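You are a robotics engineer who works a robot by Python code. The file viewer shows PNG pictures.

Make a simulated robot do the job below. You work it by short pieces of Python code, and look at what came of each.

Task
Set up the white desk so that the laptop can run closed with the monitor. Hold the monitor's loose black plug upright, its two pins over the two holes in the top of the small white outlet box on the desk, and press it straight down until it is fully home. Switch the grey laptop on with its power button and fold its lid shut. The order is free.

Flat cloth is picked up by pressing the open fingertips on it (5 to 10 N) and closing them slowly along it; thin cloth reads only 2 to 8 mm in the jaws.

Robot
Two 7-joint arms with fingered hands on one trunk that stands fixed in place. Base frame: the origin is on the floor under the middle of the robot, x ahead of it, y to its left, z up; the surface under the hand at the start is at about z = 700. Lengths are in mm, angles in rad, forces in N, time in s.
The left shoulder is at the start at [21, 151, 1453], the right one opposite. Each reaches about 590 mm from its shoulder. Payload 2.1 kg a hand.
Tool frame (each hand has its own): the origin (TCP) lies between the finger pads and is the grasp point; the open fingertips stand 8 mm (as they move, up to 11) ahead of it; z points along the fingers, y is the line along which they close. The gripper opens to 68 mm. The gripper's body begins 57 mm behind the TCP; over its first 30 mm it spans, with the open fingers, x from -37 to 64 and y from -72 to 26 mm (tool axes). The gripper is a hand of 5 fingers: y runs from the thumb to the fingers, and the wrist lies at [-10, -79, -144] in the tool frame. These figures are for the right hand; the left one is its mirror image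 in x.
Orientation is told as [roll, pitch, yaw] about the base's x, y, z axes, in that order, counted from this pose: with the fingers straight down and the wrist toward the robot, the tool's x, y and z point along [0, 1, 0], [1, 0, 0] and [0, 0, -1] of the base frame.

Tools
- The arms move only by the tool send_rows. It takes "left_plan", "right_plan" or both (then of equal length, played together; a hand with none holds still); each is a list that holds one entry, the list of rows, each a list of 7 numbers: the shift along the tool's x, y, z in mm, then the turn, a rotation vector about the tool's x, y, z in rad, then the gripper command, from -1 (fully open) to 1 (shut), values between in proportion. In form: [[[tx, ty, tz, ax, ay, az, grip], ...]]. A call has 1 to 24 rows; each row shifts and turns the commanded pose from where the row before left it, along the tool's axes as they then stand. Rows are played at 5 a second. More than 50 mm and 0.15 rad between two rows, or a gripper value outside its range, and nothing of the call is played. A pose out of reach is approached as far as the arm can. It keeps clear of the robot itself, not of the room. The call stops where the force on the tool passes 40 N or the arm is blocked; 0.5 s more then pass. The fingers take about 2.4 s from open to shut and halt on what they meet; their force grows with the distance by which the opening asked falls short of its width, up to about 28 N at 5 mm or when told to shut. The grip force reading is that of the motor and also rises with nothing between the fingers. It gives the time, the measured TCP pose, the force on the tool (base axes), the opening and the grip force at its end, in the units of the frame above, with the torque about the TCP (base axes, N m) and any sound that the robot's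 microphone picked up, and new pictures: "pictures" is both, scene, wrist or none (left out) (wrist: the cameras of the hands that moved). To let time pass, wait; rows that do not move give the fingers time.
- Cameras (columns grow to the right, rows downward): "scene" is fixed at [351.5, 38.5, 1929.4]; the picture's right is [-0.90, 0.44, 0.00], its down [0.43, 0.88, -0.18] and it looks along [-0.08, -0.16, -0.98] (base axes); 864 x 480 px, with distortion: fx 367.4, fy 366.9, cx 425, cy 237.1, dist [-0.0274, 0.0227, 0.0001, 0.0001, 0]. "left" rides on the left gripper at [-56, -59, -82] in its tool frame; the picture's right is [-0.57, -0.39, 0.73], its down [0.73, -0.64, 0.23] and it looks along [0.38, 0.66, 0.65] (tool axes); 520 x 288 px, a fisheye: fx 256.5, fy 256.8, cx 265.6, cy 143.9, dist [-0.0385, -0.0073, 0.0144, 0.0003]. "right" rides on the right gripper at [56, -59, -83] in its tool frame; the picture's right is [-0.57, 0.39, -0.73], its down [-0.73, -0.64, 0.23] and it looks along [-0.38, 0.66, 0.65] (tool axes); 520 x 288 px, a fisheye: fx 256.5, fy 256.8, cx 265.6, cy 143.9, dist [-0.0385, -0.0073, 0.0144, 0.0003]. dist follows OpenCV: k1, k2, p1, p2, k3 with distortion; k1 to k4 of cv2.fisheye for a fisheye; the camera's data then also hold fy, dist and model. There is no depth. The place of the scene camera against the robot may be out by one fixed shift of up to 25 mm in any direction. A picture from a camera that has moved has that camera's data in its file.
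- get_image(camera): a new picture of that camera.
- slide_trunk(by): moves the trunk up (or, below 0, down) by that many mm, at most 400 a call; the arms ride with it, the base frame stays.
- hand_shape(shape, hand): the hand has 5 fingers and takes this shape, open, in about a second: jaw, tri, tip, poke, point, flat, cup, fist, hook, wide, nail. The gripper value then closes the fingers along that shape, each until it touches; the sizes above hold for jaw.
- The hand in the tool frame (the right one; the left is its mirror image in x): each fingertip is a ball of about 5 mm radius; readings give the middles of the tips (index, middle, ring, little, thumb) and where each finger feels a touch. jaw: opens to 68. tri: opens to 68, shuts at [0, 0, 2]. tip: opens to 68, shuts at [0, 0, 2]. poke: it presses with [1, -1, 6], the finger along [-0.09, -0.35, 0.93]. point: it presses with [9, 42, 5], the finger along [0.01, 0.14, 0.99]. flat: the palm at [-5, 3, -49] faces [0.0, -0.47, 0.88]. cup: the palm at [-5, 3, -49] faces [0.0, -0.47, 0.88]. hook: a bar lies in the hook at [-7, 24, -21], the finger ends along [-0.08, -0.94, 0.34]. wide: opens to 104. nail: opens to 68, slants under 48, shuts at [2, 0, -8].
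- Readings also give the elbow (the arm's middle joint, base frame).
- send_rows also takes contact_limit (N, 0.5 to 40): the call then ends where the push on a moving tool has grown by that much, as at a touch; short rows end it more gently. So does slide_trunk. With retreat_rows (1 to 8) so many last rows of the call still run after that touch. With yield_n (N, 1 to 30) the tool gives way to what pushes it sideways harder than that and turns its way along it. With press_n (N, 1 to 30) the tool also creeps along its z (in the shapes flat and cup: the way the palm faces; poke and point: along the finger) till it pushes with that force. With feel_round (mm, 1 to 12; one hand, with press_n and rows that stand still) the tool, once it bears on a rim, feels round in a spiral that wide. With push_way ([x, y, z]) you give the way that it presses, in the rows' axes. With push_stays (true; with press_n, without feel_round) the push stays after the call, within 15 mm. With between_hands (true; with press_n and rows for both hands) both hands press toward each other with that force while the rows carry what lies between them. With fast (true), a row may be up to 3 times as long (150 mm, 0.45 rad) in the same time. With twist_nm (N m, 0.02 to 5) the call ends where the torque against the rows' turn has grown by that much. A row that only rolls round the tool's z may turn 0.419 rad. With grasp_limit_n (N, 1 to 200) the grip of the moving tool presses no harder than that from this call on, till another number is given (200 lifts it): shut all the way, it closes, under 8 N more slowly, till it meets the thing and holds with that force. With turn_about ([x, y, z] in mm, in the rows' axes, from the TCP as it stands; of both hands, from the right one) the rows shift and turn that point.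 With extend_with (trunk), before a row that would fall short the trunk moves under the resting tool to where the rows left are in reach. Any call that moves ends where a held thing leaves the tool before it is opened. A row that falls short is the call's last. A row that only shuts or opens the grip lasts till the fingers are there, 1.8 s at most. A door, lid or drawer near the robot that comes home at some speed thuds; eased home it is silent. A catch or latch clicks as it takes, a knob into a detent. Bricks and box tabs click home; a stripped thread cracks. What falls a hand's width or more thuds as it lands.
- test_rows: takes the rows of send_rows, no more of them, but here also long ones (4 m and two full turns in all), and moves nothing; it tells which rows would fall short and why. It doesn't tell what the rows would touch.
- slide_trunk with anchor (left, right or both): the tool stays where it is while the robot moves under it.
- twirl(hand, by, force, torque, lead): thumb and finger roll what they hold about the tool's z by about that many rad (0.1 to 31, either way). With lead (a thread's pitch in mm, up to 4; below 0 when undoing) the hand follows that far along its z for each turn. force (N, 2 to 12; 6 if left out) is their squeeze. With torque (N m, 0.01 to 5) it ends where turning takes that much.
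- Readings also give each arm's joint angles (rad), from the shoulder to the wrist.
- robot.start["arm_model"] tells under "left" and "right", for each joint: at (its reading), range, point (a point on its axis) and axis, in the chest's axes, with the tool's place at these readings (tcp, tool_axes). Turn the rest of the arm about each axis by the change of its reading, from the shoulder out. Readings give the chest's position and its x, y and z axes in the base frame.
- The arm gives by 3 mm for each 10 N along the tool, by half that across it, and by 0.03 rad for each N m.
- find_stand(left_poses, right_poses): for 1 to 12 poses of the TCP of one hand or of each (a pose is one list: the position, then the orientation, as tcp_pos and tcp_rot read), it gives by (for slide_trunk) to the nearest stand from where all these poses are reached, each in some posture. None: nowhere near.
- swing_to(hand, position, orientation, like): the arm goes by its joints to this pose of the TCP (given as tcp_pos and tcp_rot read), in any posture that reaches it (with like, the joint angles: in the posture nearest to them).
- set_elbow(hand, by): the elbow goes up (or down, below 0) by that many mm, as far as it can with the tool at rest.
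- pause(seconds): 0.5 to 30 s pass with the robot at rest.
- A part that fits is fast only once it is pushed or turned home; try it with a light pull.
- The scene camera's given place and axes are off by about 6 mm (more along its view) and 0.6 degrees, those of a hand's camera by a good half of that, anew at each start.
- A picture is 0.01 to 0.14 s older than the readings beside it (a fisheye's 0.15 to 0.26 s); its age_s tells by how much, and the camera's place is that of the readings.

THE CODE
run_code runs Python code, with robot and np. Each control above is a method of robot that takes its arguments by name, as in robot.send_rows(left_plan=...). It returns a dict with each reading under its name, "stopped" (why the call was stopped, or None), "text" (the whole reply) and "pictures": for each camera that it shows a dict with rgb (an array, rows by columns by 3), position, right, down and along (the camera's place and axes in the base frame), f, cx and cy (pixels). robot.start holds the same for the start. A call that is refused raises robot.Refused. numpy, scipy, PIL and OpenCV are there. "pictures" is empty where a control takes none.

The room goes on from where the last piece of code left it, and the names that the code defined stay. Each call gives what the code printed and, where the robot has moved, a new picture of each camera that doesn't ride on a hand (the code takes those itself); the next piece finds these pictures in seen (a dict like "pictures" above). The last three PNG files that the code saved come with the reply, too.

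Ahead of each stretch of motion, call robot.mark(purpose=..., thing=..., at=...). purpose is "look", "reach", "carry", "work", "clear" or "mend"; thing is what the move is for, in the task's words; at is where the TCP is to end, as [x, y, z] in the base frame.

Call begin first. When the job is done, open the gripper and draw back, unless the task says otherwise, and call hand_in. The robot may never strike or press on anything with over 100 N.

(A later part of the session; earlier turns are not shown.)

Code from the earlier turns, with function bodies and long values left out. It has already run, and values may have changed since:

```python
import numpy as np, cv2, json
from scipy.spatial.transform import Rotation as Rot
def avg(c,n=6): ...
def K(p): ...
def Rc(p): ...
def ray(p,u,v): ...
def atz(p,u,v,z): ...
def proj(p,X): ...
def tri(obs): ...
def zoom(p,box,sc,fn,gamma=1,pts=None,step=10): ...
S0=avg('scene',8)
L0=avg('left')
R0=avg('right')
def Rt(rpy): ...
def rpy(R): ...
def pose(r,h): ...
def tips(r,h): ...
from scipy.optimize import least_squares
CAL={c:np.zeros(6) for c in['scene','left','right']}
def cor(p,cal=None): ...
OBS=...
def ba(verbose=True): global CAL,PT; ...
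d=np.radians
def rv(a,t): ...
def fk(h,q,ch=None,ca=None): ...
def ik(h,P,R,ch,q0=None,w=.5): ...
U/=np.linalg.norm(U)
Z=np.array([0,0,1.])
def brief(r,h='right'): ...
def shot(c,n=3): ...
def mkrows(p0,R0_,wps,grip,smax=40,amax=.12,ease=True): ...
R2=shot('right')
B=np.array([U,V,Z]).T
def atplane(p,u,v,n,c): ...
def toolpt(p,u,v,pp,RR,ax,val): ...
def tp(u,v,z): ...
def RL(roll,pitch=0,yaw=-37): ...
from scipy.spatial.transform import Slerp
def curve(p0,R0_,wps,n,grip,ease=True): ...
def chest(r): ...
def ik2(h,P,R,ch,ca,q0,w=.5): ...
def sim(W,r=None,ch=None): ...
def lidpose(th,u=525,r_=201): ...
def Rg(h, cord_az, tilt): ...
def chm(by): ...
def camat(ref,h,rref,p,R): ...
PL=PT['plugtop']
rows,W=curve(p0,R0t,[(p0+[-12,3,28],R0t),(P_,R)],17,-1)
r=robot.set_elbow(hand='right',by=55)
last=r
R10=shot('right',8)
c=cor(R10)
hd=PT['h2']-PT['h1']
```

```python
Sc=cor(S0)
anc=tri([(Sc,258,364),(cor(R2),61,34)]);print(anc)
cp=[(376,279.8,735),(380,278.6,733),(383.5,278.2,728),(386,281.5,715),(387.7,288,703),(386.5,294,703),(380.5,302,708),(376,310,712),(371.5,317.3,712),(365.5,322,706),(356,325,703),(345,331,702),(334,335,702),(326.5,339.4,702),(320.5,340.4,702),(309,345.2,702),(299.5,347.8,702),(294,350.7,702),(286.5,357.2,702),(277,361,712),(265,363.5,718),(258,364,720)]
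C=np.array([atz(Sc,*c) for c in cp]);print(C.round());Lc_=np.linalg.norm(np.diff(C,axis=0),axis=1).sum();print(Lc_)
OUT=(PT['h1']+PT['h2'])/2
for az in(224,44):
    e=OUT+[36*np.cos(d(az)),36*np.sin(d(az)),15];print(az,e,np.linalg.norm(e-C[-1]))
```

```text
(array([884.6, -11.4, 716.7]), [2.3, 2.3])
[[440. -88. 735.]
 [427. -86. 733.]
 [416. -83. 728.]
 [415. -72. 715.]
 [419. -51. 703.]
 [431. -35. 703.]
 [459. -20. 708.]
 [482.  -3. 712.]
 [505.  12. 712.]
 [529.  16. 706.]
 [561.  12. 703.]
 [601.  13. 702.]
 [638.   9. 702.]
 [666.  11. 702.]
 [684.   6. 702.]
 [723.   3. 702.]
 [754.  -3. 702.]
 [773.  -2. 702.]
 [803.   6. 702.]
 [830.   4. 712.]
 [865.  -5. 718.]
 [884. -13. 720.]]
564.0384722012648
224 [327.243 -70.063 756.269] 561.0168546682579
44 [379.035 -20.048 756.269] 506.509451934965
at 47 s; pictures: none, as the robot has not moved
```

```python
def sim2(W,q,ch,every=1,h='right'):
    q=np.array(q);c,ca=ch
    for i,w in enumerate(W):
        q,e=ik2(h,np.array(w[0],float),w[1],c,ca,q);pts=fk(h,q,c,ca)[2]
        if i%every==0 or i==len(W)-1: print(np.round(w[0]),q.round(2),round(e,1),'el',pts[3].round(),'U',round(pts[3]@U),'wr',pts[5].round())
    return q
print('check on last move');sim2(W,[-0.614, 2.258, 0.686, 1.707, 1.269, -1.084, 1.499],chest(last),4)
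p0,R0t=pose(last,'right')
def lin(pa,Ra,pb,Rb,n):
    sl=Slerp([0,1],Rot.from_matrix([Ra,Rb]));return [(np.array(pa)+(np.array(pb)-np.array(pa))*t,sl(t).as_matrix(),None,1) for t in np.arange(1,n+1)/n]
for tilt in(0,10):
    print('tilt',tilt)
    RG=Rg('right',175,tilt);RI=Rg('right',44,tilt)
    W1=lin(p0,R0t,(472,-91,775),RG,8)+lin((472,-91,775),RG,(474,-91,732),RG,2)+lin((474,-91,732),RG,(472,-91,790),RG,2)+lin((472,-91,790),RG,(353,-45,790),RI,16)+lin((353,-45,790),RI,(353,-45,752),RI,2)
    sim2(W1,last['right_joint angles'],chest(last),2)
    print(robot.test_rows(right_plan=[mkrows(p0,R0t,W1[1::2],-1)])['text'])
```

```text
check on last move
[ 448. -264.  745.] [-0.58  2.26  0.69  1.72  1.3  -1.12  1.48] 0.0 el [ 200. -309.  938.] U 341 wr [ 377. -224.  888.]
[ 401. -251.  827.] [-0.2   1.97  0.75  2.01  1.36 -1.21  1.04] 0.0 el [ 136. -345.  934.] U 309 wr [ 305. -236.  959.]
[ 364. -239.  837.] [-0.05  1.64  0.82  2.2   1.44 -1.19  0.55] 0.0 el [ 102. -367.  878.] U 294 wr [ 255. -260.  958.]
[ 333. -227.  803.] [-0.06  1.27  0.84  2.32  1.59 -1.17 -0.06] 0.0 el [  77. -365.  802.] U 272 wr [ 228. -288.  914.]
[ 312. -218.  762.] [-0.11  1.04  0.81  2.32  1.75 -1.2  -0.6 ] 0.0 el [  58. -348.  756.] U 247 wr [ 222. -306.  868.]
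tilt 0
[ 334. -204.  770.] [-0.82  1.42  1.28  2.23  1.94 -0.85 -0.62] 0.0 el [  71. -370.  841.] U 271 wr [ 254. -292.  883.]
[ 374. -171.  771.] [-0.86  1.77  1.27  2.    2.06 -0.86 -0.68] 0.0 el [ 139. -359.  874.] U 320 wr [ 317. -263.  896.]
[ 413. -139.  773.] [-0.94  2.11  1.31  1.67  2.21 -0.97 -0.82] 0.0 el [ 201. -325.  894.] U 352 wr [ 380. -229.  907.]
[ 452. -107.  774.] [-1.03  2.47  1.36  1.19  2.33 -1.19 -1.01] 0.0 el [ 255. -266.  899.] U 362 wr [ 443. -191.  915.]
[473. -91. 754.] [-1.12  2.54  1.42  1.12  2.28 -1.2  -1.07] 18.0 el [ 266. -254.  885.] U 364 wr [ 454. -179.  895.]
[473. -91. 761.] [-1.12  2.54  1.45  1.11  2.26 -1.22 -1.05] 18.4 el [ 266. -254.  886.] U 363 wr [ 454. -179.  902.]
[465. -88. 790.] [-1.1   2.54  1.57  1.15  2.14 -1.27 -0.81] 8.6 el [ 265. -254.  892.] U 362 wr [ 446. -172.  931.]
[450. -82. 790.] [-1.03  2.46  1.48  1.4   2.   -1.1  -0.38] 0.0 el [ 253. -269.  902.] U 362 wr [ 419. -156.  934.]
[435. -77. 790.] [-0.92  2.39  1.38  1.66  1.77 -0.99  0.15] 0.0 el [ 240. -280.  915.] U 358 wr [ 385. -139.  934.]
[420. -71. 790.] [-0.83  2.4   1.32  1.85  1.54 -1.03  0.69] 0.0 el [ 235. -281.  928.] U 353 wr [ 354. -116.  934.]
[405. -65. 790.] [-0.77  2.45  1.28  1.97  1.4  -1.17  1.16] 0.0 el [ 235. -271.  941.] U 348 wr [329. -90. 934.]
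[390. -59. 790.] [-0.79  2.54  1.35  2.03  1.35 -1.41  1.53] 0.0 el [ 245. -254.  944.] U 346 wr [310. -62. 934.]
[375. -54. 790.] [-0.96  2.54  1.57  2.11  1.3  -1.72  1.81] 16.2 el [ 257. -254.  919.] U 356 wr [294. -54. 933.]
[360. -48. 790.] [-0.94  2.54  1.57  2.15  1.39 -1.83  2.11] 36.1 el [ 255. -254.  923.] U 355 wr [284. -53. 934.]
[353. -45. 771.] [-1.01  2.54  1.57  2.19  1.39 -1.88  2.28] 44.9 el [ 260. -254.  910.] U 358 wr [282. -52. 917.]
[353. -45. 752.] [-1.09  2.54  1.57  2.2   1.31 -1.89  2.3 ] 44.5 el [ 264. -254.  895.] U 362 wr [283. -52. 899.]
every row is in reach
right fingertips at the last pose, as now bent (base frame): [[382.0, -70.0, 749.0], [374.0, -77.0, 748.0], [367.0, -86.0, 751.0], [358.0, -91.0, 763.0], [326.0, -17.0, 750.0]]
tilt 10
[ 334. -204.  770.] [-0.82  1.41  1.28  2.25  1.92 -0.83 -0.62] 0.0 el [  69. -370.  840.] U 269 wr [ 252. -291.  882.]
[ 374. -171.  771.] [-0.86  1.74  1.26  2.05  1.99 -0.81 -0.66] 0.0 el [ 133. -361.  871.] U 317 wr [ 308. -260.  893.]
[ 413. -139.  773.] [-0.92  2.06  1.29  1.78  2.11 -0.87 -0.79] 0.0 el [ 192. -332.  892.] U 348 wr [ 365. -226.  904.]
[ 452. -107.  774.] [-1.    2.38  1.35  1.4   2.22 -1.03 -0.98] 0.0 el [ 243. -284.  900.] U 362 wr [ 422. -188.  914.]
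[473. -91. 754.] [-1.12  2.54  1.43  1.17  2.19 -1.11 -1.09] 0.9 el [ 266. -254.  885.] U 364 wr [ 450. -169.  897.]
[473. -91. 761.] [-1.12  2.54  1.47  1.16  2.17 -1.14 -1.07] 1.3 el [ 266. -254.  886.] U 363 wr [ 450. -169.  904.]
[465. -88. 790.] [-1.06  2.49  1.53  1.29  2.04 -1.14 -0.79] 0.0 el [ 259. -262.  897.] U 362 wr [ 432. -162.  933.]
[450. -82. 790.] [-0.96  2.42  1.42  1.57  1.83 -0.99 -0.27] 0.0 el [ 245. -276.  910.] U 360 wr [ 397. -144.  933.]
[435. -77. 790.] [-0.87  2.41  1.34  1.77  1.57 -0.99  0.27] 0.0 el [ 239. -278.  923.] U 355 wr [ 367. -121.  933.]
[420. -71. 790.] [-0.8   2.46  1.3   1.9   1.4  -1.12  0.76] 0.0 el [ 239. -269.  936.] U 350 wr [343. -94. 933.]
[405. -65. 790.] [-0.83  2.54  1.37  1.96  1.31 -1.37  1.14] 0.0 el [ 248. -254.  937.] U 349 wr [324. -66. 933.]
[390. -59. 790.] [-0.98  2.54  1.57  2.04  1.24 -1.67  1.41] 16.1 el [ 258. -254.  915.] U 357 wr [307. -57. 932.]
[375. -54. 790.] [-0.96  2.54  1.57  2.09  1.31 -1.8   1.71] 35.5 el [ 257. -254.  918.] U 356 wr [297. -55. 933.]
[360. -48. 790.] [-0.94  2.54  1.57  2.11  1.43 -1.9   1.99] 53.7 el [ 256. -254.  922.] U 355 wr [292. -54. 936.]
[353. -45. 771.] [-1.01  2.54  1.57  2.13  1.44 -1.94  2.16] 61.0 el [ 260. -254.  909.] U 359 wr [293. -54. 920.]
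[353. -45. 752.] [-1.09  2.54  1.57  2.15  1.38 -1.94  2.18] 60.4 el [ 264. -254.  895.] U 362 wr [294. -53. 902.]
every row is in reach
right fingertips at the last pose, as now bent (base frame): [[382.0, -70.0, 749.0], [374.0, -78.0, 750.0], [367.0, -86.0, 755.0], [360.0, -90.0, 768.0], [326.0, -17.0, 751.0]]
at 50 s; pictures: scene
```

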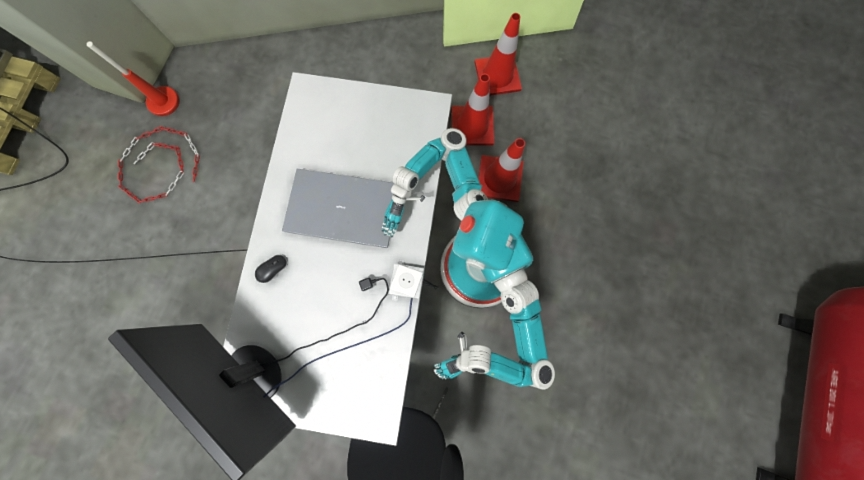

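```python
ch=chest(last);q_now=np.array(last['right_joint angles'])
tilt=6
RG=Rg('right',175,tilt);RI=Rg('right',44,tilt)
pre=np.array([470,-91,780.])
def onpath(f,dz=0):
    w=lin(p0,R0t,pre,RG,100)[int(f*100)-1];return w[0]+Z*dz,w[1]
def swing(qa,qb,ch):
    for f in np.linspace(0,1,9):
        p,R,pts=fk('right',qa+(qb-qa)*f,*ch);print('  ',f,'tcp',p.round(),np.degrees(rpy(R)).round(),'el',pts[3].round(),round(pts[3]@U),'wr',pts[5].round())
pa,Ra=onpath(.17,18)
qa=sim2(lin(p0,R0t,pa,Ra,4),q_now,ch)
for f in(.5,.6):
    pb,Rb=onpath(f,18)
    qb0=sim2(lin(pa,Ra,pb,Rb,4),qa,ch,9)
    qb=qb0.copy();qb[0]+=np.pi;qb[1]=np.pi-qb[1];qb[2]-=np.pi
    qb,e=ik2('right',pb,Rb,*ch,qb);print(qb,e)
    swing(qa,qb,ch)
W1=lin(pb,Rb,pre,RG,4)+lin(pre,RG,(474,-91,732),RG,2)+lin((474,-91,732),RG,(472,-91,790),RG,2)+lin((472,-91,790),RG,(353,-45,790),RI,16)+lin((353,-45,790),RI,(353,-45,752),RI,2)
sim2(W1,qb,ch,2)
```

```text
[ 321. -214.  774.] [-0.8   1.31  1.3   2.29  1.93 -0.87 -0.62] 0.0 el [  49. -368.  829.] U 251 wr [ 233. -301.  882.]
[ 328. -209.  779.] [-0.79  1.37  1.31  2.26  1.94 -0.88 -0.6 ] 0.0 el [  61. -369.  836.] U 262 wr [ 243. -296.  889.]
[ 335. -203.  784.] [-0.79  1.43  1.31  2.23  1.95 -0.89 -0.59] 0.0 el [  73. -370.  843.] U 273 wr [ 253. -291.  896.]
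[ 341. -198.  789.] [-0.78  1.5   1.32  2.19  1.97 -0.9  -0.58] 0.0 el [  85. -370.  850.] U 282 wr [ 263. -286.  903.]
[ 354. -187.  790.] [-0.79  1.61  1.31  2.13  1.99 -0.89 -0.6 ] 0.0 el [ 106. -368.  862.] U 298 wr [ 282. -276.  908.]
[ 392. -155.  793.] [-0.85  1.93  1.31  1.87  2.1  -0.92 -0.7 ] 0.0 el [ 167. -346.  890.] U 335 wr [ 340. -244.  921.]
[ 2.292  1.212 -1.827  1.875  2.103 -0.921 -0.703] 1.2164328308709006e-06
   0.0 tcp [ 341. -198.  789.] [-13. -16.  60.] el [  85. -370.  850.] 282 wr [ 263. -286.  903.]
   0.125 tcp [ 345. -203.  786.] [-11. -19.  57.] el [  85. -370.  839.] 282 wr [ 266. -297.  895.]
   0.25 tcp [ 351. -199.  783.] [ -8. -22.  57.] el [  91. -368.  827.] 286 wr [ 273. -301.  886.]
   0.375 tcp [ 359. -187.  781.] [ -5. -24.  58.] el [ 104. -366.  818.] 295 wr [ 285. -297.  879.]
   0.5 tcp [ 366. -170.  780.] [ -4. -25.  61.] el [ 122. -362.  816.] 308 wr [ 301. -286.  877.]
   0.625 tcp [ 373. -152.  782.] [ -4. -24.  65.] el [ 141. -358.  823.] 321 wr [ 316. -271.  880.]
   0.75 tcp [ 379. -140.  784.] [ -6. -21.  69.] el [ 158. -354.  839.] 332 wr [ 329. -256.  889.]
   0.875 tcp [ 385. -140.  787.] [ -8. -16.  71.] el [ 168. -349.  862.] 338 wr [ 337. -245.  903.]
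   1.0 tcp [ 392. -155.  793.] [-11. -10.  70.] el [ 167. -346.  890.] 335 wr [ 340. -244.  921.]
[ 358. -184.  790.] [-0.8   1.64  1.31  2.1   2.   -0.89 -0.6 ] 0.0 el [ 113. -367.  865.] U 303 wr [ 288. -273.  909.]
[ 408. -142.  794.] [-0.88  2.06  1.33  1.75  2.15 -0.96 -0.76] 0.0 el [ 190. -332.  898.] U 346 wr [ 364. -231.  925.]
[ 2.26   1.085 -1.81   1.748  2.153 -0.961 -0.763] 1.2981946302348246e-06
   0.0 tcp [ 341. -198.  789.] [-13. -16.  60.] el [  85. -370.  850.] 282 wr [ 263. -286.  903.]
   0.125 tcp [ 346. -208.  785.] [-10. -20.  56.] el [  83. -370.  836.] 280 wr [ 266. -302.  893.]
   0.25 tcp [ 354. -206.  780.] [ -6. -24.  55.] el [  89. -368.  820.] 284 wr [ 274. -309.  880.]
   0.375 tcp [ 363. -193.  776.] [ -3. -27.  56.] el [ 105. -364.  808.] 295 wr [ 290. -306.  870.]
   0.5 tcp [ 373. -170.  775.] [ -1. -28.  59.] el [ 128. -359.  804.] 310 wr [ 310. -293.  865.]
   0.625 tcp [ 382. -146.  777.] [ -1. -27.  65.] el [ 153. -352.  811.] 327 wr [ 331. -272.  869.]
   0.75 tcp [ 390. -128.  780.] [ -3. -23.  70.] el [ 176. -345.  831.] 342 wr [ 348. -250.  882.]
   0.875 tcp [ 398. -125.  784.] [ -6. -16.  73.] el [ 189. -338.  861.] 349 wr [ 359. -234.  901.]
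   1.0 tcp [ 408. -142.  794.] [-10.  -8.  73.] el [ 190. -332.  898.] 346 wr [ 364. -231.  925.]
[ 423. -130.  790.] [ 2.22  0.96 -1.8   1.61  2.2  -1.   -0.83] 0.0 el [ 212. -315.  902.] U 354 wr [ 387. -216.  925.]
[ 454. -104.  783.] [ 2.14  0.69 -1.76  1.27  2.27 -1.14 -1.  ] 0.0 el [ 251. -271.  903.] U 361 wr [ 435. -185.  925.]
[472. -91. 756.] [ 2.04  0.55 -1.76  1.05  2.29 -1.18 -1.12] 0.0 el [ 271. -243.  890.] U 361 wr [ 460. -169.  900.]
[473. -91. 761.] [ 2.05  0.54 -1.76  1.03  2.29 -1.2  -1.12] 0.0 el [ 271. -241.  892.] U 360 wr [ 461. -169.  905.]
[465. -88. 790.] [ 2.17  0.6  -1.79  1.19  2.25 -1.13 -0.88] 0.0 el [ 260. -253.  911.] U 358 wr [ 442. -164.  934.]
[450. -82. 790.] [ 2.31  0.68 -1.93  1.51  2.07 -0.91 -0.38] 0.0 el [ 243. -269.  929.] U 354 wr [ 406. -149.  934.]
[435. -77. 790.] [ 2.46  0.68 -2.08  1.73  1.82 -0.81  0.19] 0.0 el [ 230. -270.  951.] U 344 wr [ 374. -128.  934.]
[420. -71. 790.] [ 2.59  0.62 -2.17  1.88  1.6  -0.84  0.75] 0.0 el [ 223. -259.  972.] U 331 wr [ 347. -103.  934.]
[405. -65. 790.] [ 2.66  0.51 -2.2   1.97  1.52 -0.98  1.2 ] 0.0 el [ 221. -240.  990.] U 318 wr [326. -76. 934.]
[390. -59. 790.] [ 2.71  0.39 -2.21  1.99  1.56 -1.13  1.54] 0.0 el [ 220. -214. 1004.] U 303 wr [312. -47. 934.]
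[375. -54. 790.] [ 2.74  0.26 -2.2   1.96  1.69 -1.27  1.81] 0.0 el [ 219. -187. 1013.] U 287 wr [303. -20. 934.]
[360. -48. 790.] [ 2.75  0.15 -2.19  1.9   1.85 -1.39  2.04] 0.0 el [ 219. -161. 1017.] U 272 wr [301.   5. 934.]
[353. -45. 771.] [ 2.71  0.07 -2.22  1.89  1.9  -1.41  2.2 ] 0.0 el [ 225. -146. 1012.] U 268 wr [302.  16. 915.]
[353. -45. 752.] [ 2.67  0.05 -2.24  1.91  1.86 -1.37  2.25] 0.0 el [ 232. -142. 1005.] U 272 wr [302.  16. 896.]
at 50 s; pictures: none, as the robot has not moved
```

```python
pb,Rb=onpath(.55,18)
qb0=sim2(lin(pa,Ra,pb,Rb,4),qa,ch,9)
qb=qb0.copy();qb[0]+=np.pi;qb[1]=np.pi-qb[1];qb[2]-=np.pi
robot.mark(purpose='reach',thing="monitor's black plug",at=[474,-91,732])
r=robot.send_rows(right_plan=[mkrows(p0,R0t,[(pa,Ra,-1,3)],-1)],pictures='none');brief(r);last=r
assert r['stopped'] is None and r['right_joint angles'][1]>1.42
r=robot.swing_to(hand='right',position=[float(x) for x in pb],orientation=[float(x) for x in rpy(Rb)],like=[float(x) for x in qb]);brief(r);last=r
R11=shot('right',6);r11=r
zoom(R11,(0,0,520,288),3,'b.png',step=20,pts=proj(cor(R11),[PT['plugtop']]))
```

```text
[ 356. -186.  790.] [-0.8   1.62  1.31  2.12  2.   -0.89 -0.6 ] 0.0 el [ 109. -367.  863.] U 300 wr [ 285. -275.  908.]
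[ 400. -149.  793.] [-0.87  1.99  1.32  1.81  2.13 -0.94 -0.73] 0.0 el [ 178. -339.  894.] U 341 wr [ 352. -238.  923.]
t 51.1 stopped None
   right_tcp_pos: [341.0, -197.1, 790.2]
   right_tcp_rot: [-0.227, -0.287, 1.041]
   right_force: [0.6, 0.2, 0.2]
   right_ft_torque: [0.0, -0.01, 0.0]
   right_finger_gap: 61.5
   right_gripper_force: 0.1
   right_shape: jaw
   right_fingertips: [[3.5, 38.6, 1.7], [-7.7, 38.1, 2.8], [-18.1, 39.8, 0.4], [-27.1, 37.0, -11.3], [-0.2, -38.7, 0.9]]
   right_joint angles: [-0.757, 1.48, 1.319, 2.21, 1.969, -0.915, -0.565]
   right_elbow: [83.0, -372.6, 842.1]
   right joints allow a turn about the tool's z of: [0.698, -2.967]
   trunk travel left (down, up): [-93.0, 811.0]
   chest position: [59.3, 0.1, 855.1]
   chest axes: [[0.9669, 0.0, -0.255], [0.0, 1.0, 0.0001], [0.255, -0.0001, 0.9669]]
   stops so far: 1
t 55.9 stopped None
   right_tcp_pos: [398.8, -149.2, 794.0]
   right_tcp_rot: [-0.185, -0.148, 1.242]
   right_force: [0.5, 0.1, 0.1]
   right_ft_torque: [-0.02, -0.01, -0.06]
   right_finger_gap: 61.5
   right_gripper_force: 0.0
   right_shape: jaw
   right_fingertips: [[3.5, 38.6, 1.7], [-7.7, 38.1, 2.8], [-18.1, 39.8, 0.4], [-27.1, 37.0, -11.3], [-0.2, -38.7, 0.9]]
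   right_joint angles: [2.185, 1.171, -1.681, 1.838, 2.077, -0.99, -0.686]
   right_elbow: [175.2, -341.3, 883.4]
   trunk travel left (down, up): [-93.0, 811.0]
   chest position: [59.4, 0.3, 853.1]
   chest axes: [[0.9668, 0.0, -0.2555], [0.0, 1.0, -0.0001], [0.2555, 0.0001, 0.9668]]
   stops so far: 1
at 57 s; pictures: scene, b.png
```

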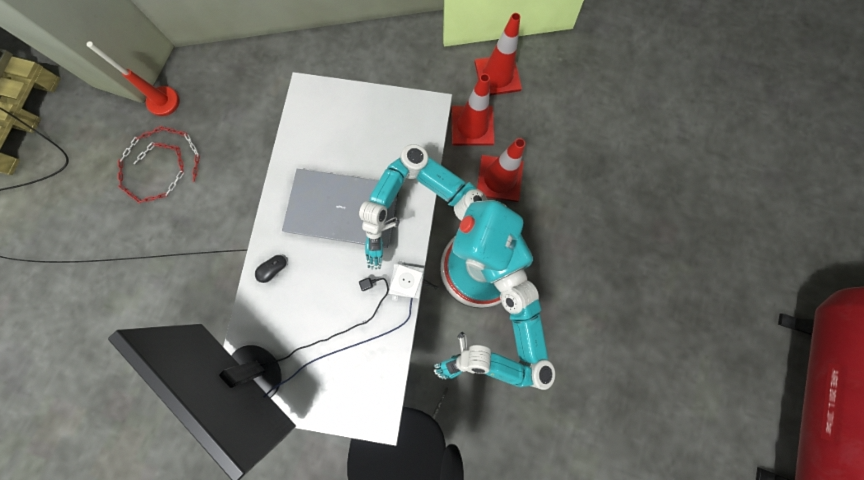

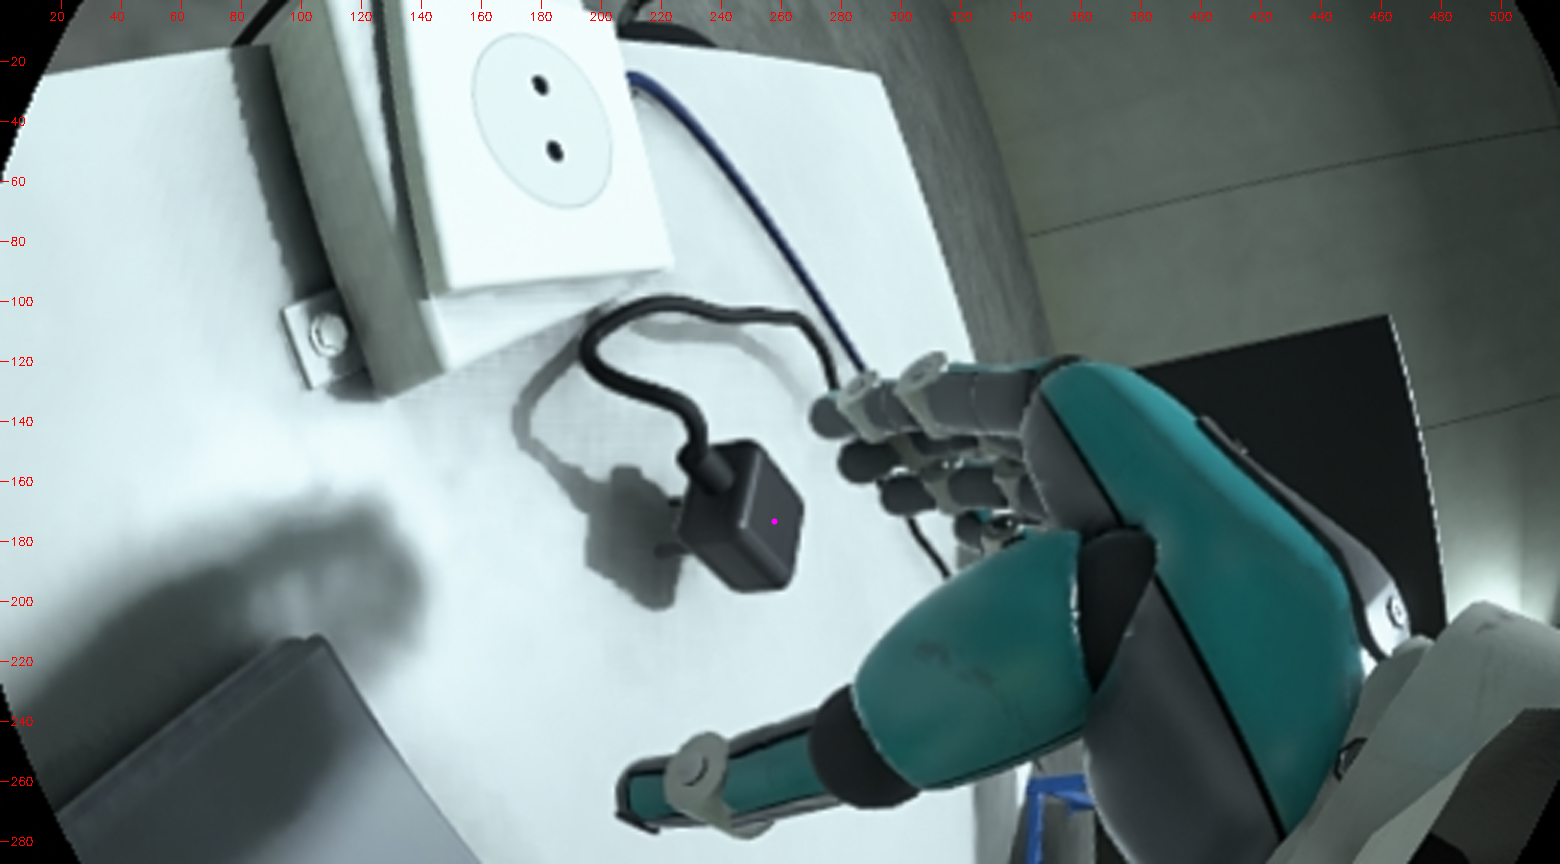

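```python
def blob(p,u,v,rad=7):
    g=p['rgb'].astype(float).mean(2);u0,v0=int(round(u)),int(round(v));w=g[v0-rad:v0+rad+1,u0-rad:u0+rad+1]
    w=np.clip(np.median(w)-w-12,0,None);yy,xx=np.mgrid[-rad:rad+1,-rad:rad+1];return float(u0+(w*xx).sum()/w.sum()),float(v0+(w*yy).sum()/w.sum())
b1,b2=blob(R11,184.5,50),blob(R11,179.7,28);print(b1,b2)
OBS['h1']+=[(R11,*b1)];OBS['h2']+=[(R11,*b2)];OBS['dc']+=[(R11,292.8,24.3)];OBS['plugtop']+=[(R11,257.3,172,1)]
ba(False);print(CAL)
for n in ['dc','plugtop','h1','h2']: print(n,PT[n],[tuple((proj(cor(o[0]),PT[n])[0]-o[1:3]).round(1).tolist()) for o in OBS[n]])
def edges(p,X,radmm,thr=None,sc=6):
    c=cor(p);u,v=proj(c,X)[0];rad=int(radmm*p['f']/np.linalg.norm(X-c['position']))+3
    x0,y0=max(0,int(u)-rad),max(0,int(v)-rad);g=p['rgb'][y0:int(v)+rad,x0:int(u)+rad].astype(np.float32).mean(2)
    G=cv2.resize(g,None,fx=sc,fy=sc,interpolation=cv2.INTER_CUBIC);thr=thr or (np.percentile(g,75)+60)/2
    cs,_=cv2.findContours((G<thr).astype(np.uint8),cv2.RETR_LIST,cv2.CHAIN_APPROX_NONE)
    E=np.vstack([k[::sc,0] for k in cs]);mn=cv2.erode(G,np.ones((3*sc+1,3*sc+1),np.uint8))
    E=E[mn[E[:,1],E[:,0]]<88]
    return (E+.5)/sc-.5+[x0,y0]
def rays(p,E):
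    c=cor(p);return c['position'],np.array([ray(c,*e)[1] for e in E])
def sdist(x,o,D):
    c=x[:3];R=Rot.from_euler('xyz',x[3:6],degrees=True).as_matrix();hs=x[6:9];rr=x[9]
    t=(D@(c-o))[:,None]+np.linspace(-32,32,129)[None];Pp=(o+D[:,None]*t[...,None]-c)@R
    q=np.abs(Pp)-(hs-rr);return (np.linalg.norm(np.maximum(q,0),axis=2)+np.minimum(q.max(2),0)-rr).min(1)
xp=np.array([475.5,-90,731,0,0,-5,18.5,17,11,3.])
views=[R11,R10,R2,R0,L0,S0];EE=[edges(p,xp[:3],32) for p in views];RR=[rays(p,E) for p,E in zip(views,EE)]
for gate in(4,2.5,1.8):
    sel=[np.abs(sdist(xp,*r_))<gate for r_ in RR]
    def f(x): return np.concatenate([sdist(x,o,D[s_])/(np.linalg.norm(x[:3]-o)/p['f']) for (o,D),s_,p in zip(RR,sel,views)]+[[(x[9]-3)/1]])
    xp=least_squares(f,xp,loss='soft_l1',f_scale=.4).x;print(xp,[int(s_.sum()) for s_ in sel],np.abs(f(xp)).mean())
def plugpts(x,L=19):
    R=Rot.from_euler('xyz',x[3:6],degrees=True).as_matrix();return x[:3]+np.array([[0,9.5,-x[8]-L],[0,-9.5,-x[8]-L],[0,0,x[8]]])@R.T
zoom(R11,(205,135,280,210),13,'a.png',gamma=.7,pts=np.vstack([EE[0][sel[0]],proj(cor(R11),plugpts(xp))]))
zoom(R10,(220,80,290,140),13,'b.png',gamma=.7,pts=np.vstack([EE[1][sel[1]],proj(cor(R10),plugpts(xp))]))
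print(plugpts(xp))
```

```text
(184.45481697575883, 49.93498645551156) (179.67090909090908, 27.916666666666668)
{'scene': array([25.34 , 14.769, 10.364,  5.471, -2.051, -1.251]), 'left': array([ 1.848,  1.151,  1.106, -5.2  ,  6.699,  4.36 ]), 'right': array([-0.622, -2.561, -8.611,  3.575,  1.749,  0.916])}
dc [595.42  392.722 701.985] [(-0.1, -0.3), (-0.1, 0.0), (-0.2, 0.2), (0.0, 0.2)]
plugtop [474.635 -90.17  741.866] [(0.0, -0.1), (0.2, -0.5), (0.2, 0.2), (0.2, 0.2), (-0.2, -0.2), (0.1, 0.2)]
h1 [358.294 -50.996 741.827] [(0.3, -0.1), (-0.1, -0.2), (0.1, -0.0), (0.1, -1.0), (-0.1, 0.9)]
h2 [344.993 -37.491 741.71 ] [(0.4, -0.2), (0.0, -0.3), (0.2, -0.1), (0.1, -1.2), (-0.1, 0.9)]
[471.976 -90.533 732.492   2.716   4.354  -2.382  20.052  17.48   11.749   5.533] [115, 113, 42, 19, 33, 32] 0.5007308779324492
[471.865 -90.584 732.646   2.435   5.387  -2.131  20.264  17.334  11.69    5.412] [113, 100, 43, 19, 34, 32] 0.3701999836232815
[471.956 -90.547 732.647   2.183   5.607  -2.097  20.201  17.292  11.621   5.234] [110, 92, 42, 16, 29, 30] 0.30334277634433454
[[469.394 -79.786 702.554]
 [468.629 -98.757 701.834]
 [473.074 -91.031 744.204]]
at 57 s; pictures: a.png, b.png
```

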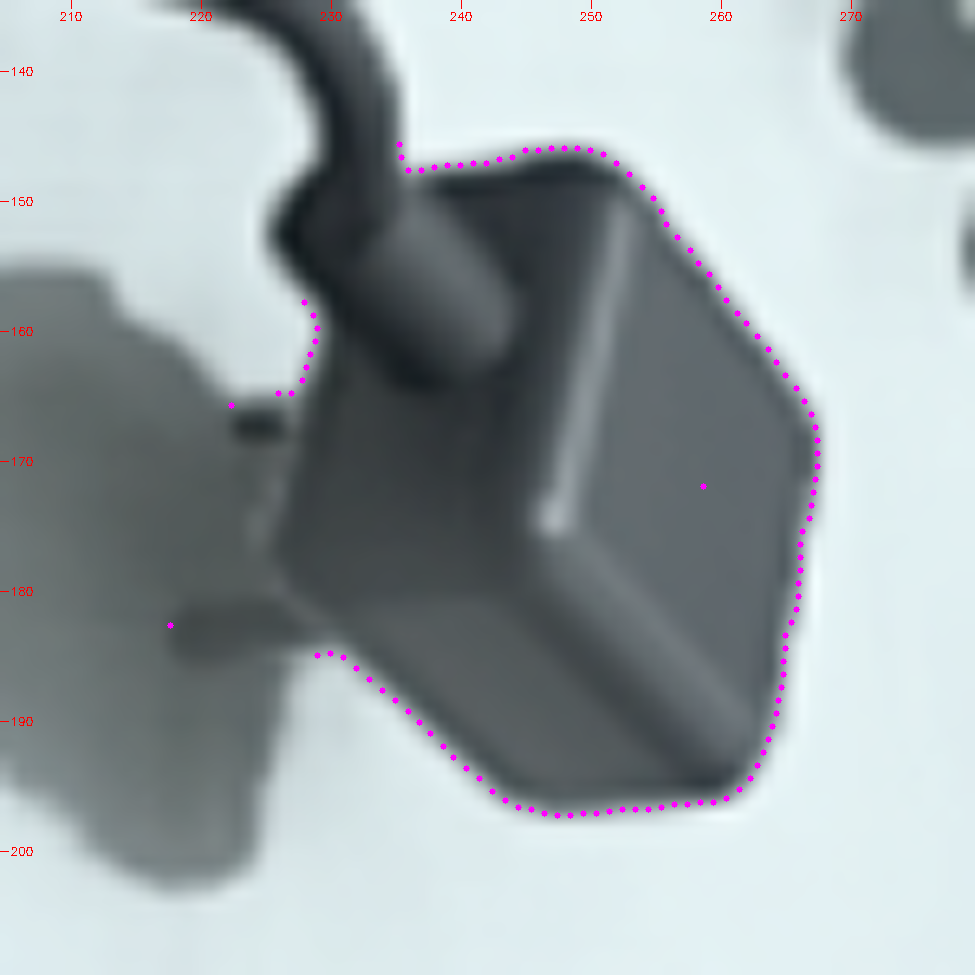

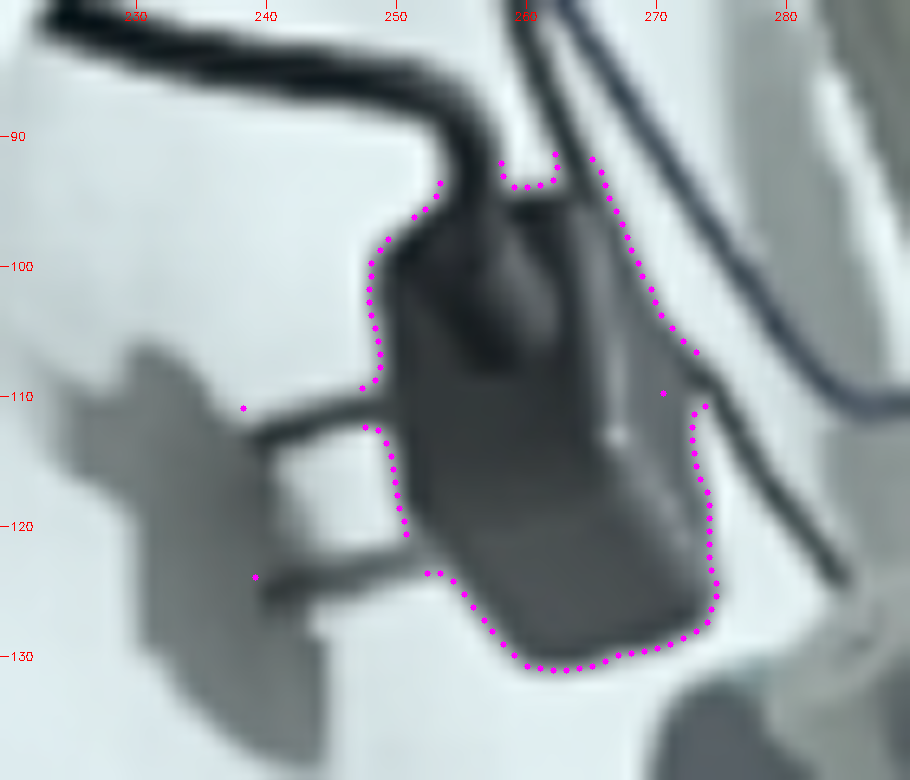

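```python
RG=Rg('right',176,4)
pre=np.array([469,-90.5,766.])
p0,R0t=pose(last,'right')
rows,W=curve(p0,R0t,[((p0+pre)/2+[3,2,6],lin(p0,R0t,pre,RG,10)[5][1]),(pre,RG)],7,-1)
sim2(W+lin(pre,RG,(471,-90.5,734),RG,2),last['right_joint angles'],chest(last),2)
t=robot.test_rows(right_plan=[rows+mkrows(pre,RG,[((471,-90.5,734),RG)],-1)])['text'];print(t);assert t.startswith('every')
r=robot.send_rows(right_plan=[rows],pictures='none');brief(r);last=r
R12=shot('right',6);r12=r
zoom(R12,(0,0,520,288),3,'b.png',step=20,pts=proj(cor(R12),[PT['plugtop'],PT['h1'],PT['h2']]))
u,v=proj(cor(R12),xp[:3])[0].astype(int)
zoom(R12,(u-50,v-50,u+50,v+50),10,'a.png',gamma=.7,pts=proj(cor(R12),plugpts(xp)))
```

```text
[ 405. -144.  793.] [ 2.17  1.11 -1.68  1.76  2.1  -1.01 -0.73] 0.0 el [ 189. -334.  887.] U 347 wr [ 361. -233.  925.]
[ 429. -124.  789.] [ 2.12  0.9  -1.67  1.51  2.17 -1.12 -0.86] 0.0 el [ 226. -305.  893.] U 360 wr [ 402. -210.  927.]
[ 455. -102.  776.] [ 2.06  0.67 -1.66  1.21  2.22 -1.22 -1.01] 0.0 el [ 258. -265.  890.] U 364 wr [ 442. -184.  918.]
[469. -90. 766.] [ 2.02  0.53 -1.65  1.    2.24 -1.29 -1.1 ] 0.0 el [ 274. -238.  886.] U 361 wr [ 463. -169.  910.]
[471. -90. 734.] [ 1.95  0.54 -1.67  1.02  2.22 -1.22 -1.14] 0.0 el [ 275. -240.  871.] U 363 wr [ 465. -169.  878.]
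every row is in reach
right fingertips at the last pose, as now bent (base frame): [[471.0, -52.0, 731.0], [482.0, -53.0, 731.0], [493.0, -53.0, 735.0], [502.0, -55.0, 747.0], [470.0, -129.0, 732.0]]
t 61.2 stopped None
   right_tcp_pos: [471.9, -90.0, 765.1]
   right_tcp_rot: [-0.074, -0.001, 1.503]
   right_force: [-0.1, -0.3, 0.0]
   right_ft_torque: [-0.01, -0.03, 0.03]
   right_finger_gap: 61.5
   right_gripper_force: 0.1
   right_shape: jaw
   right_fingertips: [[3.5, 38.6, 1.7], [-7.7, 38.1, 2.8], [-18.1, 39.8, 0.4], [-27.1, 37.0, -11.3], [-0.2, -38.7, 0.9]]
   right_joint angles: [2.014, 0.543, -1.628, 1.035, 2.211, -1.288, -1.08]
   right_elbow: [271.5, -241.6, 883.6]
   right joints allow a turn about the tool's z of: [3.316, -0.349]
   trunk travel left (down, up): [-93.0, 811.0]
   chest position: [61.5, 0.3, 853.6]
   chest axes: [[0.9666, -0.0001, -0.2562], [0.0, 1.0, -0.0007], [0.2562, 0.0007, 0.9666]]
   stops so far: 1
at 62 s; pictures: scene, b.png, a.png
```

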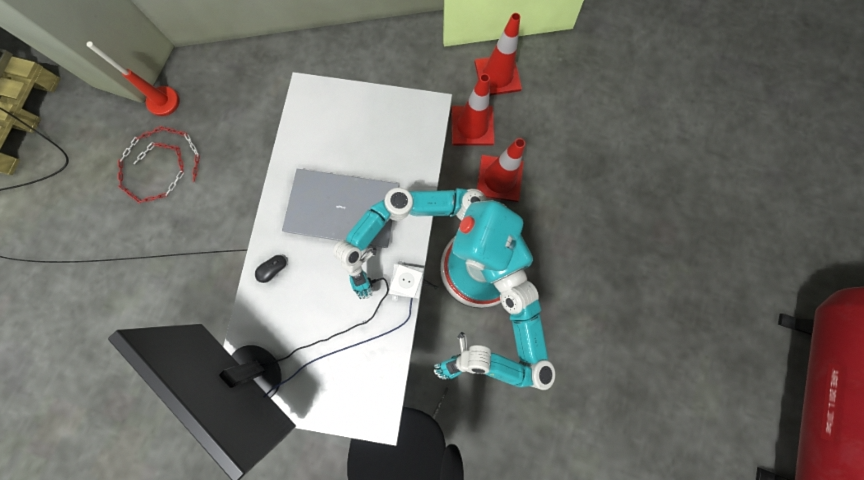

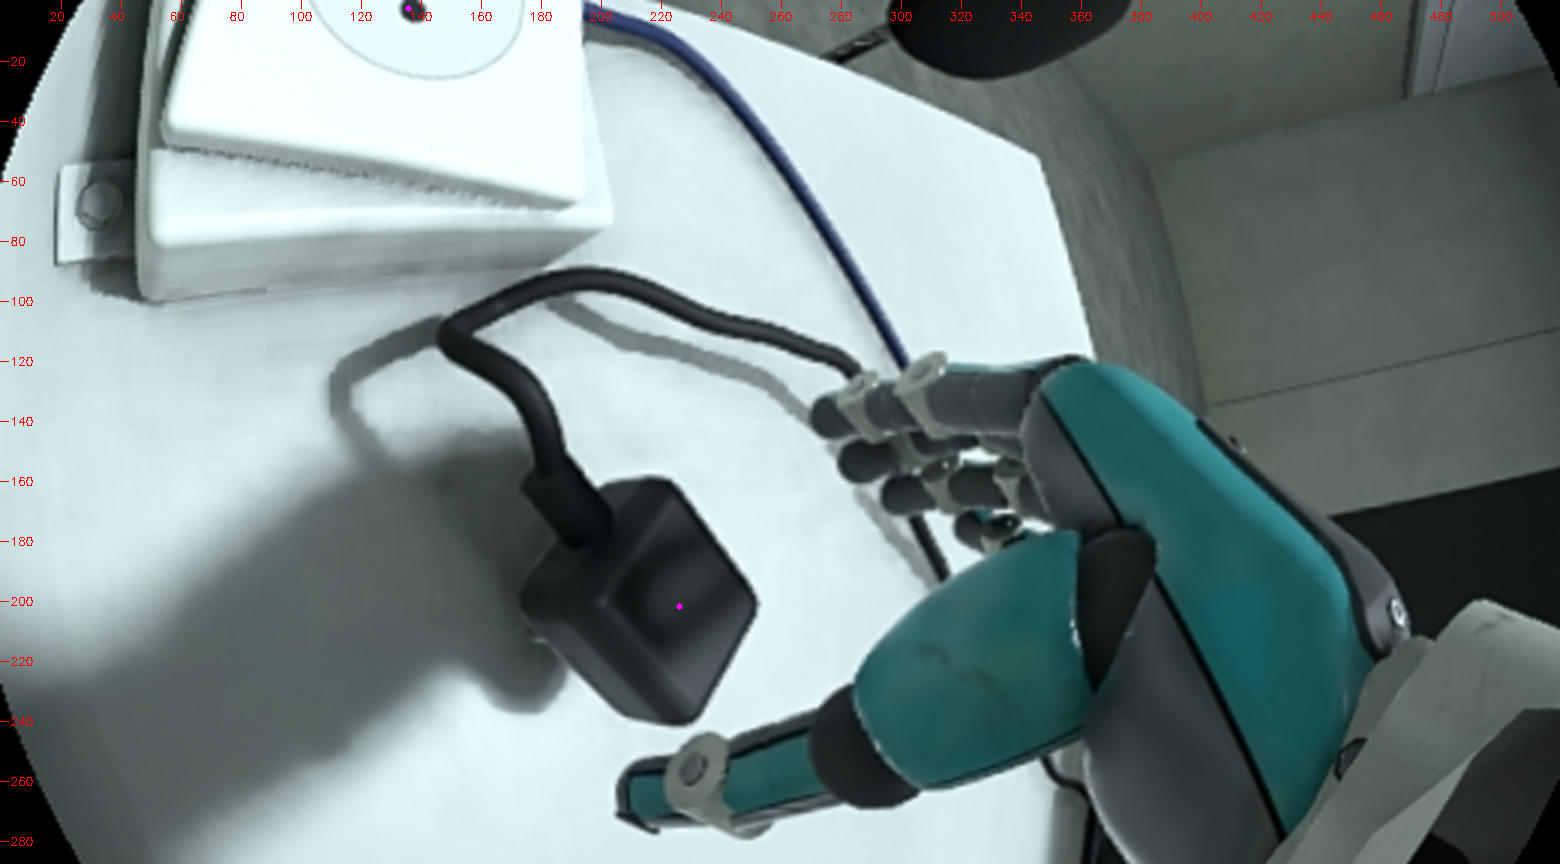

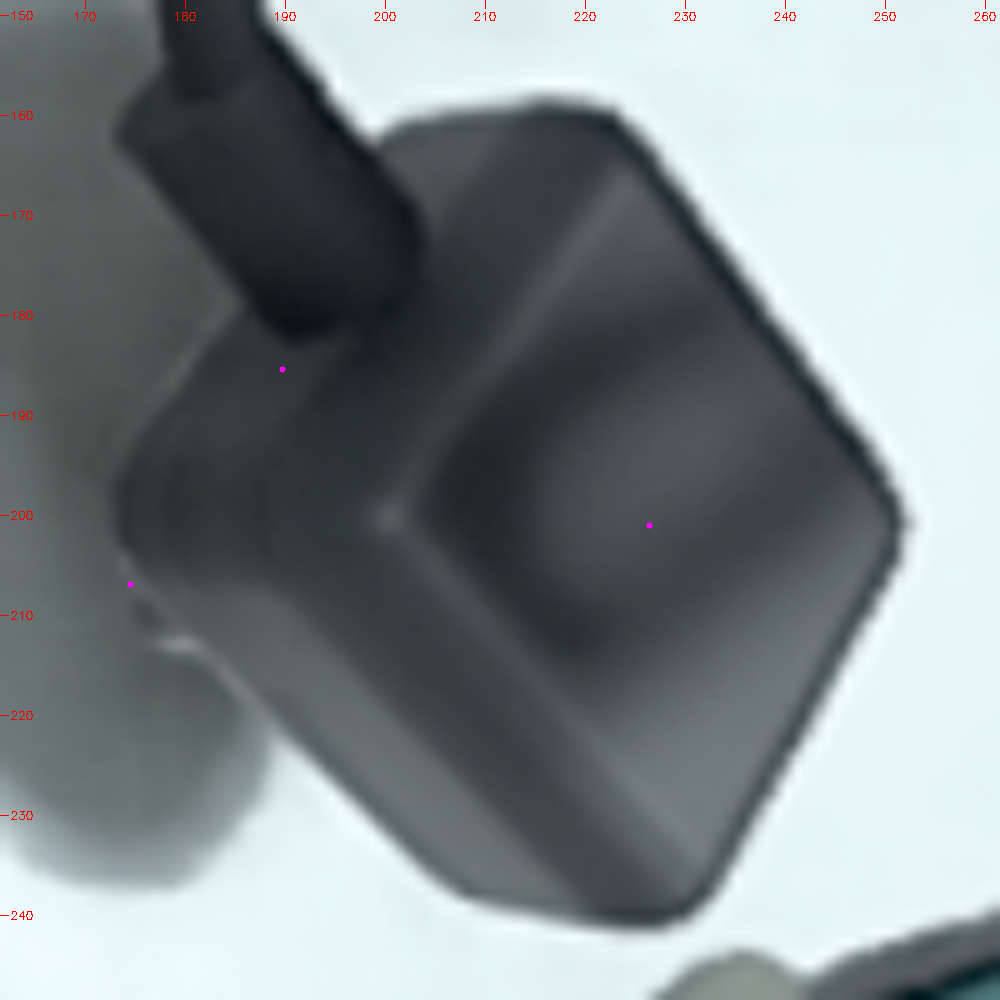

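```python
OBS['h1']+=[(R12,137,3.0,1)];OBS['dc']+=[(R12,346,52)];OBS['plugtop']+=[(R12,226.5,200.5,1)]
ba(False);print(CAL)
for n in ['dc','plugtop','h1','h2']: print(n,PT[n],[tuple((proj(cor(o[0]),PT[n])[0]-o[1:3]).round(1).tolist()) for o in OBS[n]])
E12=edges(R12,xp[:3],30,thr=140);E12=E12[((E12[:,0]>201)&(E12[:,1]>155)&(E12[:,1]<243)&(E12[:,0]<256))|((E12[:,0]>190)&(E12[:,1]>222)&(E12[:,1]<243)&(E12[:,0]<215))]
E12=np.vstack([E12,[[184,181.3],[180,186.6],[176,192],[173,198],[173.6,203],[177,207.5],[186,217]]])
E11=edges(R11,xp[:3],30,thr=140);E11=E11[((E11[:,0]>238)&(E11[:,1]>144)&(E11[:,0]<269))|((E11[:,0]>231)&(E11[:,1]>184)&(E11[:,0]<269))]
E11=np.vstack([E11,[[227.5,168],[226.3,173],[225.6,178],[228,182]]])
E10=edges(R10,xp[:3],30,thr=130);E10=E10[((E10[:,0]>254)&(E10[:,1]>113)&(E10[:,1]<132)&(E10[:,0]<276)&~((E10[:,0]>269)&(E10[:,1]>130.5)))|((E10[:,0]<252)&(E10[:,0]>246)&(((E10[:,1]>97)&(E10[:,1]<108))|((E10[:,1]>114)&(E10[:,1]<119))))]
views=[R12,R11,R10];EE=[E12,E11,E10];RR=[rays(p,E) for p,E in zip(views,EE)]
def ppt(x,loc): return x[:3]+np.array(loc)@Rot.from_euler('xyz',x[3:6],degrees=True).as_matrix().T
def f(x):
    off=x[12:].reshape(3,3);L,px=x[10],x[11];res=[]
    for (o,D),p,of in zip(RR,views,off): res+=list(sdist(x,o+of,D)/(np.linalg.norm(x[:3]-o)/p['f'])/1.2)
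    tipsP=ppt(x,[[px,9.5,-x[8]-L+2],[px,-9.5,-x[8]-L+2]])
    res+=list(((proj(cor(R11),tipsP-off[1])-[[224.3,167.2],[220,183.4]])/.4).ravel())
    res+=list(((proj(cor(R10),tipsP-off[2])-[[240.2,113],[241.3,125]])/.4).ravel())
    res+=list(((proj(cor(R12),tipsP[1]-off[0])-[177.7,209])/.8).ravel())
    res+=list(off.ravel()/.7)+[(L-19)/1,px/1,(x[9]-4)/2]
    return np.array(res)
so=least_squares(f,np.r_[xp,19,0,np.zeros(9)],loss='soft_l1');xq=so.x;print(xq,np.abs(so.fun).mean())
print(np.sqrt(np.diag(np.linalg.inv(so.jac.T@so.jac)))[:12])
print(ppt(xq,[[xq[11],9.5,-xq[8]-xq[10]],[xq[11],-9.5,-xq[8]-xq[10]]]))
def outline(p,x,box,off=np.zeros(3)):
    x0,y0,x1,y1=box;uu,vv=np.meshgrid(np.arange(x0,x1,1.),np.arange(y0,y1,1.));c=cor(p)
    n=cv2.fisheye.undistortPoints(np.stack([uu,vv],-1).reshape(-1,1,2),K(c),np.array(c['dist']))[:,0];D=np.c_[n,np.ones(len(n))]@Rc(c).T;D/=np.linalg.norm(D,axis=1)[:,None]
    sd=sdist(x,c['position']+off,D).reshape(uu.shape).astype(np.float32);G=cv2.resize(sd,None,fx=6,fy=6)
    cs,_=cv2.findContours((G<0).astype(np.uint8),cv2.RETR_LIST,cv2.CHAIN_APPROX_NONE);return (np.vstack([k[::14,0] for k in cs])+.5)/6-.5+[x0,y0]
bx=(162,148,262,248)
zoom(R12,bx,10,'a.png',gamma=.7,pts=outline(R12,xq,bx,xq[12:15]))
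```

```text
{'scene': array([25.156, 14.343, 10.169,  4.905, -1.766, -1.177]), 'left': array([ 1.908,  1.189,  1.119, -5.032,  6.256,  5.   ]), 'right': array([-0.667, -2.536, -8.94 ,  4.083,  1.643,  0.709])}
dc [595.935 393.138 701.716] [(-0.2, -0.3), (-0.2, -0.0), (-0.2, 0.2), (0.1, 0.5), (-0.1, -0.3)]
plugtop [474.522 -89.755 741.854] [(0.1, -0.1), (0.2, -0.5), (0.2, 0.2), (0.1, 0.2), (-0.2, -0.4), (0.2, -0.2), (-0.1, 0.4)]
h1 [358.359 -50.464 741.493] [(0.3, 0.0), (-0.0, -0.3), (0.1, 0.0), (-0.0, -1.0), (0.1, 0.9), (-0.5, -0.4)]
h2 [344.826 -37.183 741.518] [(0.4, -0.2), (0.1, -0.2), (0.2, -0.1), (0.0, -1.2), (-0.0, 0.9)]
[473.875 -89.818 731.821  -0.706   3.877  -4.244  19.512  17.585  11.347   5.142  19.14   -0.475   0.155   0.165  -0.465   0.486  -0.362  -0.002  -0.331
   0.392   0.082] 0.6084346015890788
[1.106 0.806 0.856 0.641 0.891 0.717 0.343 0.299 0.266 0.745 0.473 0.624]
[[472.014 -80.531 701.322]
 [470.624 -99.479 701.555]]
at 62 s; pictures: a.png
```

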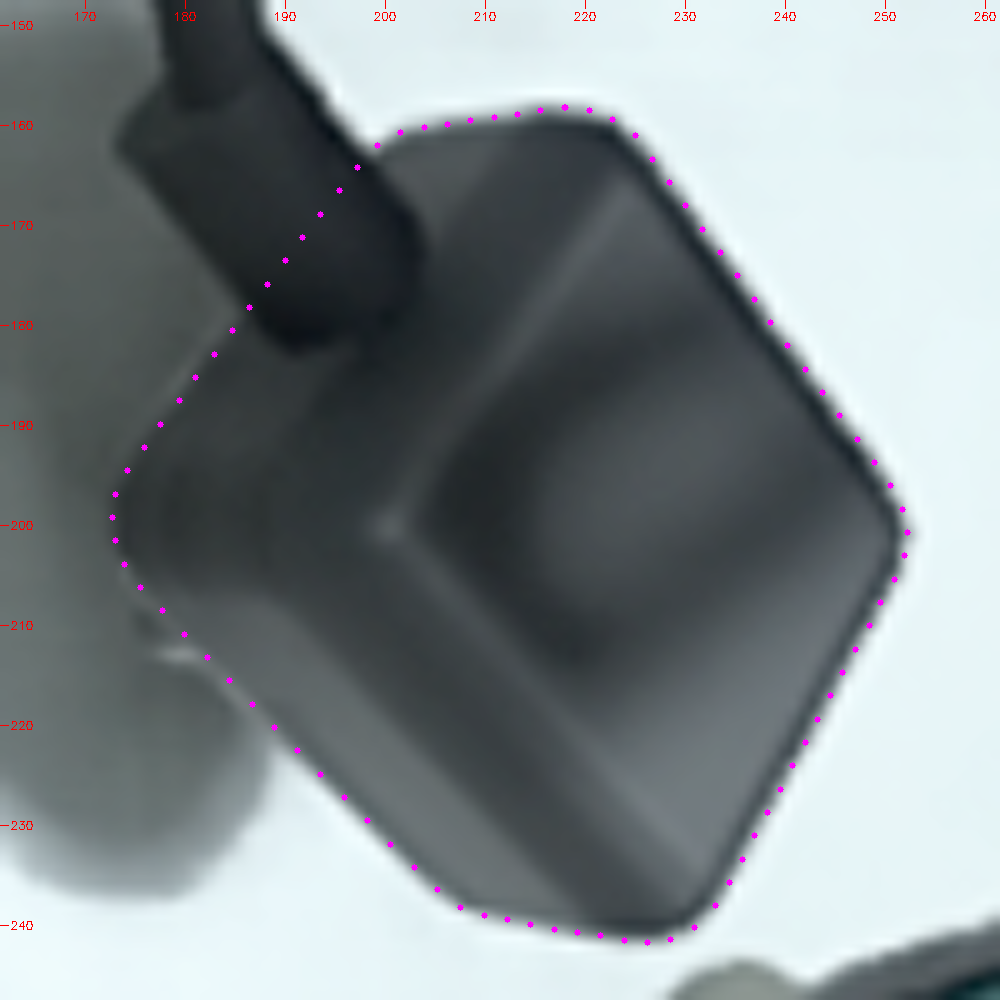

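```python
RG=Rg('right',175.8,1.0);pg=np.array([471.6,-89.6,735.5])
p0,R0t=pose(last,'right')
robot.mark(purpose='reach',thing="monitor's black plug",at=[float(x) for x in pg])
rows=mkrows(p0,R0t,[(pg+Z*20,RG,-.85,1),(pg+Z*10,RG,-.7,1),(pg+Z*3,RG,-.55,1),(pg,RG,-.45,1)],-1)
r=robot.send_rows(right_plan=[rows],pictures='none');brief(r);last=r
print(tips(r,'right'))
R13=shot('right',4);r13=r
bx=(180,110,330,260)
zoom(R13,bx,7,'a.png',gamma=.7,pts=np.vstack([outline(R13,xq,bx),proj(cor(R13),tips(r,'right'))]))
```

```text
t 63.7 stopped None
   right_tcp_pos: [471.8, -91.6, 736.0]
   right_tcp_rot: [-0.019, 0.002, 1.491]
   right_force: [0.5, -0.1, 0.6]
   right_ft_torque: [-0.02, -0.03, 0.0]
   right_finger_gap: 49.8
   right_gripper_force: 0.1
   right_shape: jaw
   right_fingertips: [[3.3, 30.5, 3.3], [-6.9, 28.7, 3.1], [-18.3, 30.0, -0.5], [-27.8, 29.6, -9.2], [-0.7, -28.6, 2.3]]
   right_joint angles: [1.969, 0.527, -1.7, 0.998, 2.267, -1.257, -1.122]
   right_elbow: [278.5, -239.4, 875.4]
   right joints allow a turn about the tool's z of: [3.142, -0.175]
   trunk travel left (down, up): [-93.0, 811.0]
   chest position: [61.5, 0.3, 853.8]
   chest axes: [[0.9667, -0.0002, -0.256], [0.0, 1.0, -0.0007], [0.256, 0.0007, 0.9667]]
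   stops so far: 1
[[ 471.004  -60.946  732.577]
 [ 481.023  -63.552  732.974]
 [ 492.42   -63.152  736.788]
 [ 501.693  -64.277  745.667]
 [ 470.261 -120.173  733.771]]
at 64 s; pictures: scene, a.png
```

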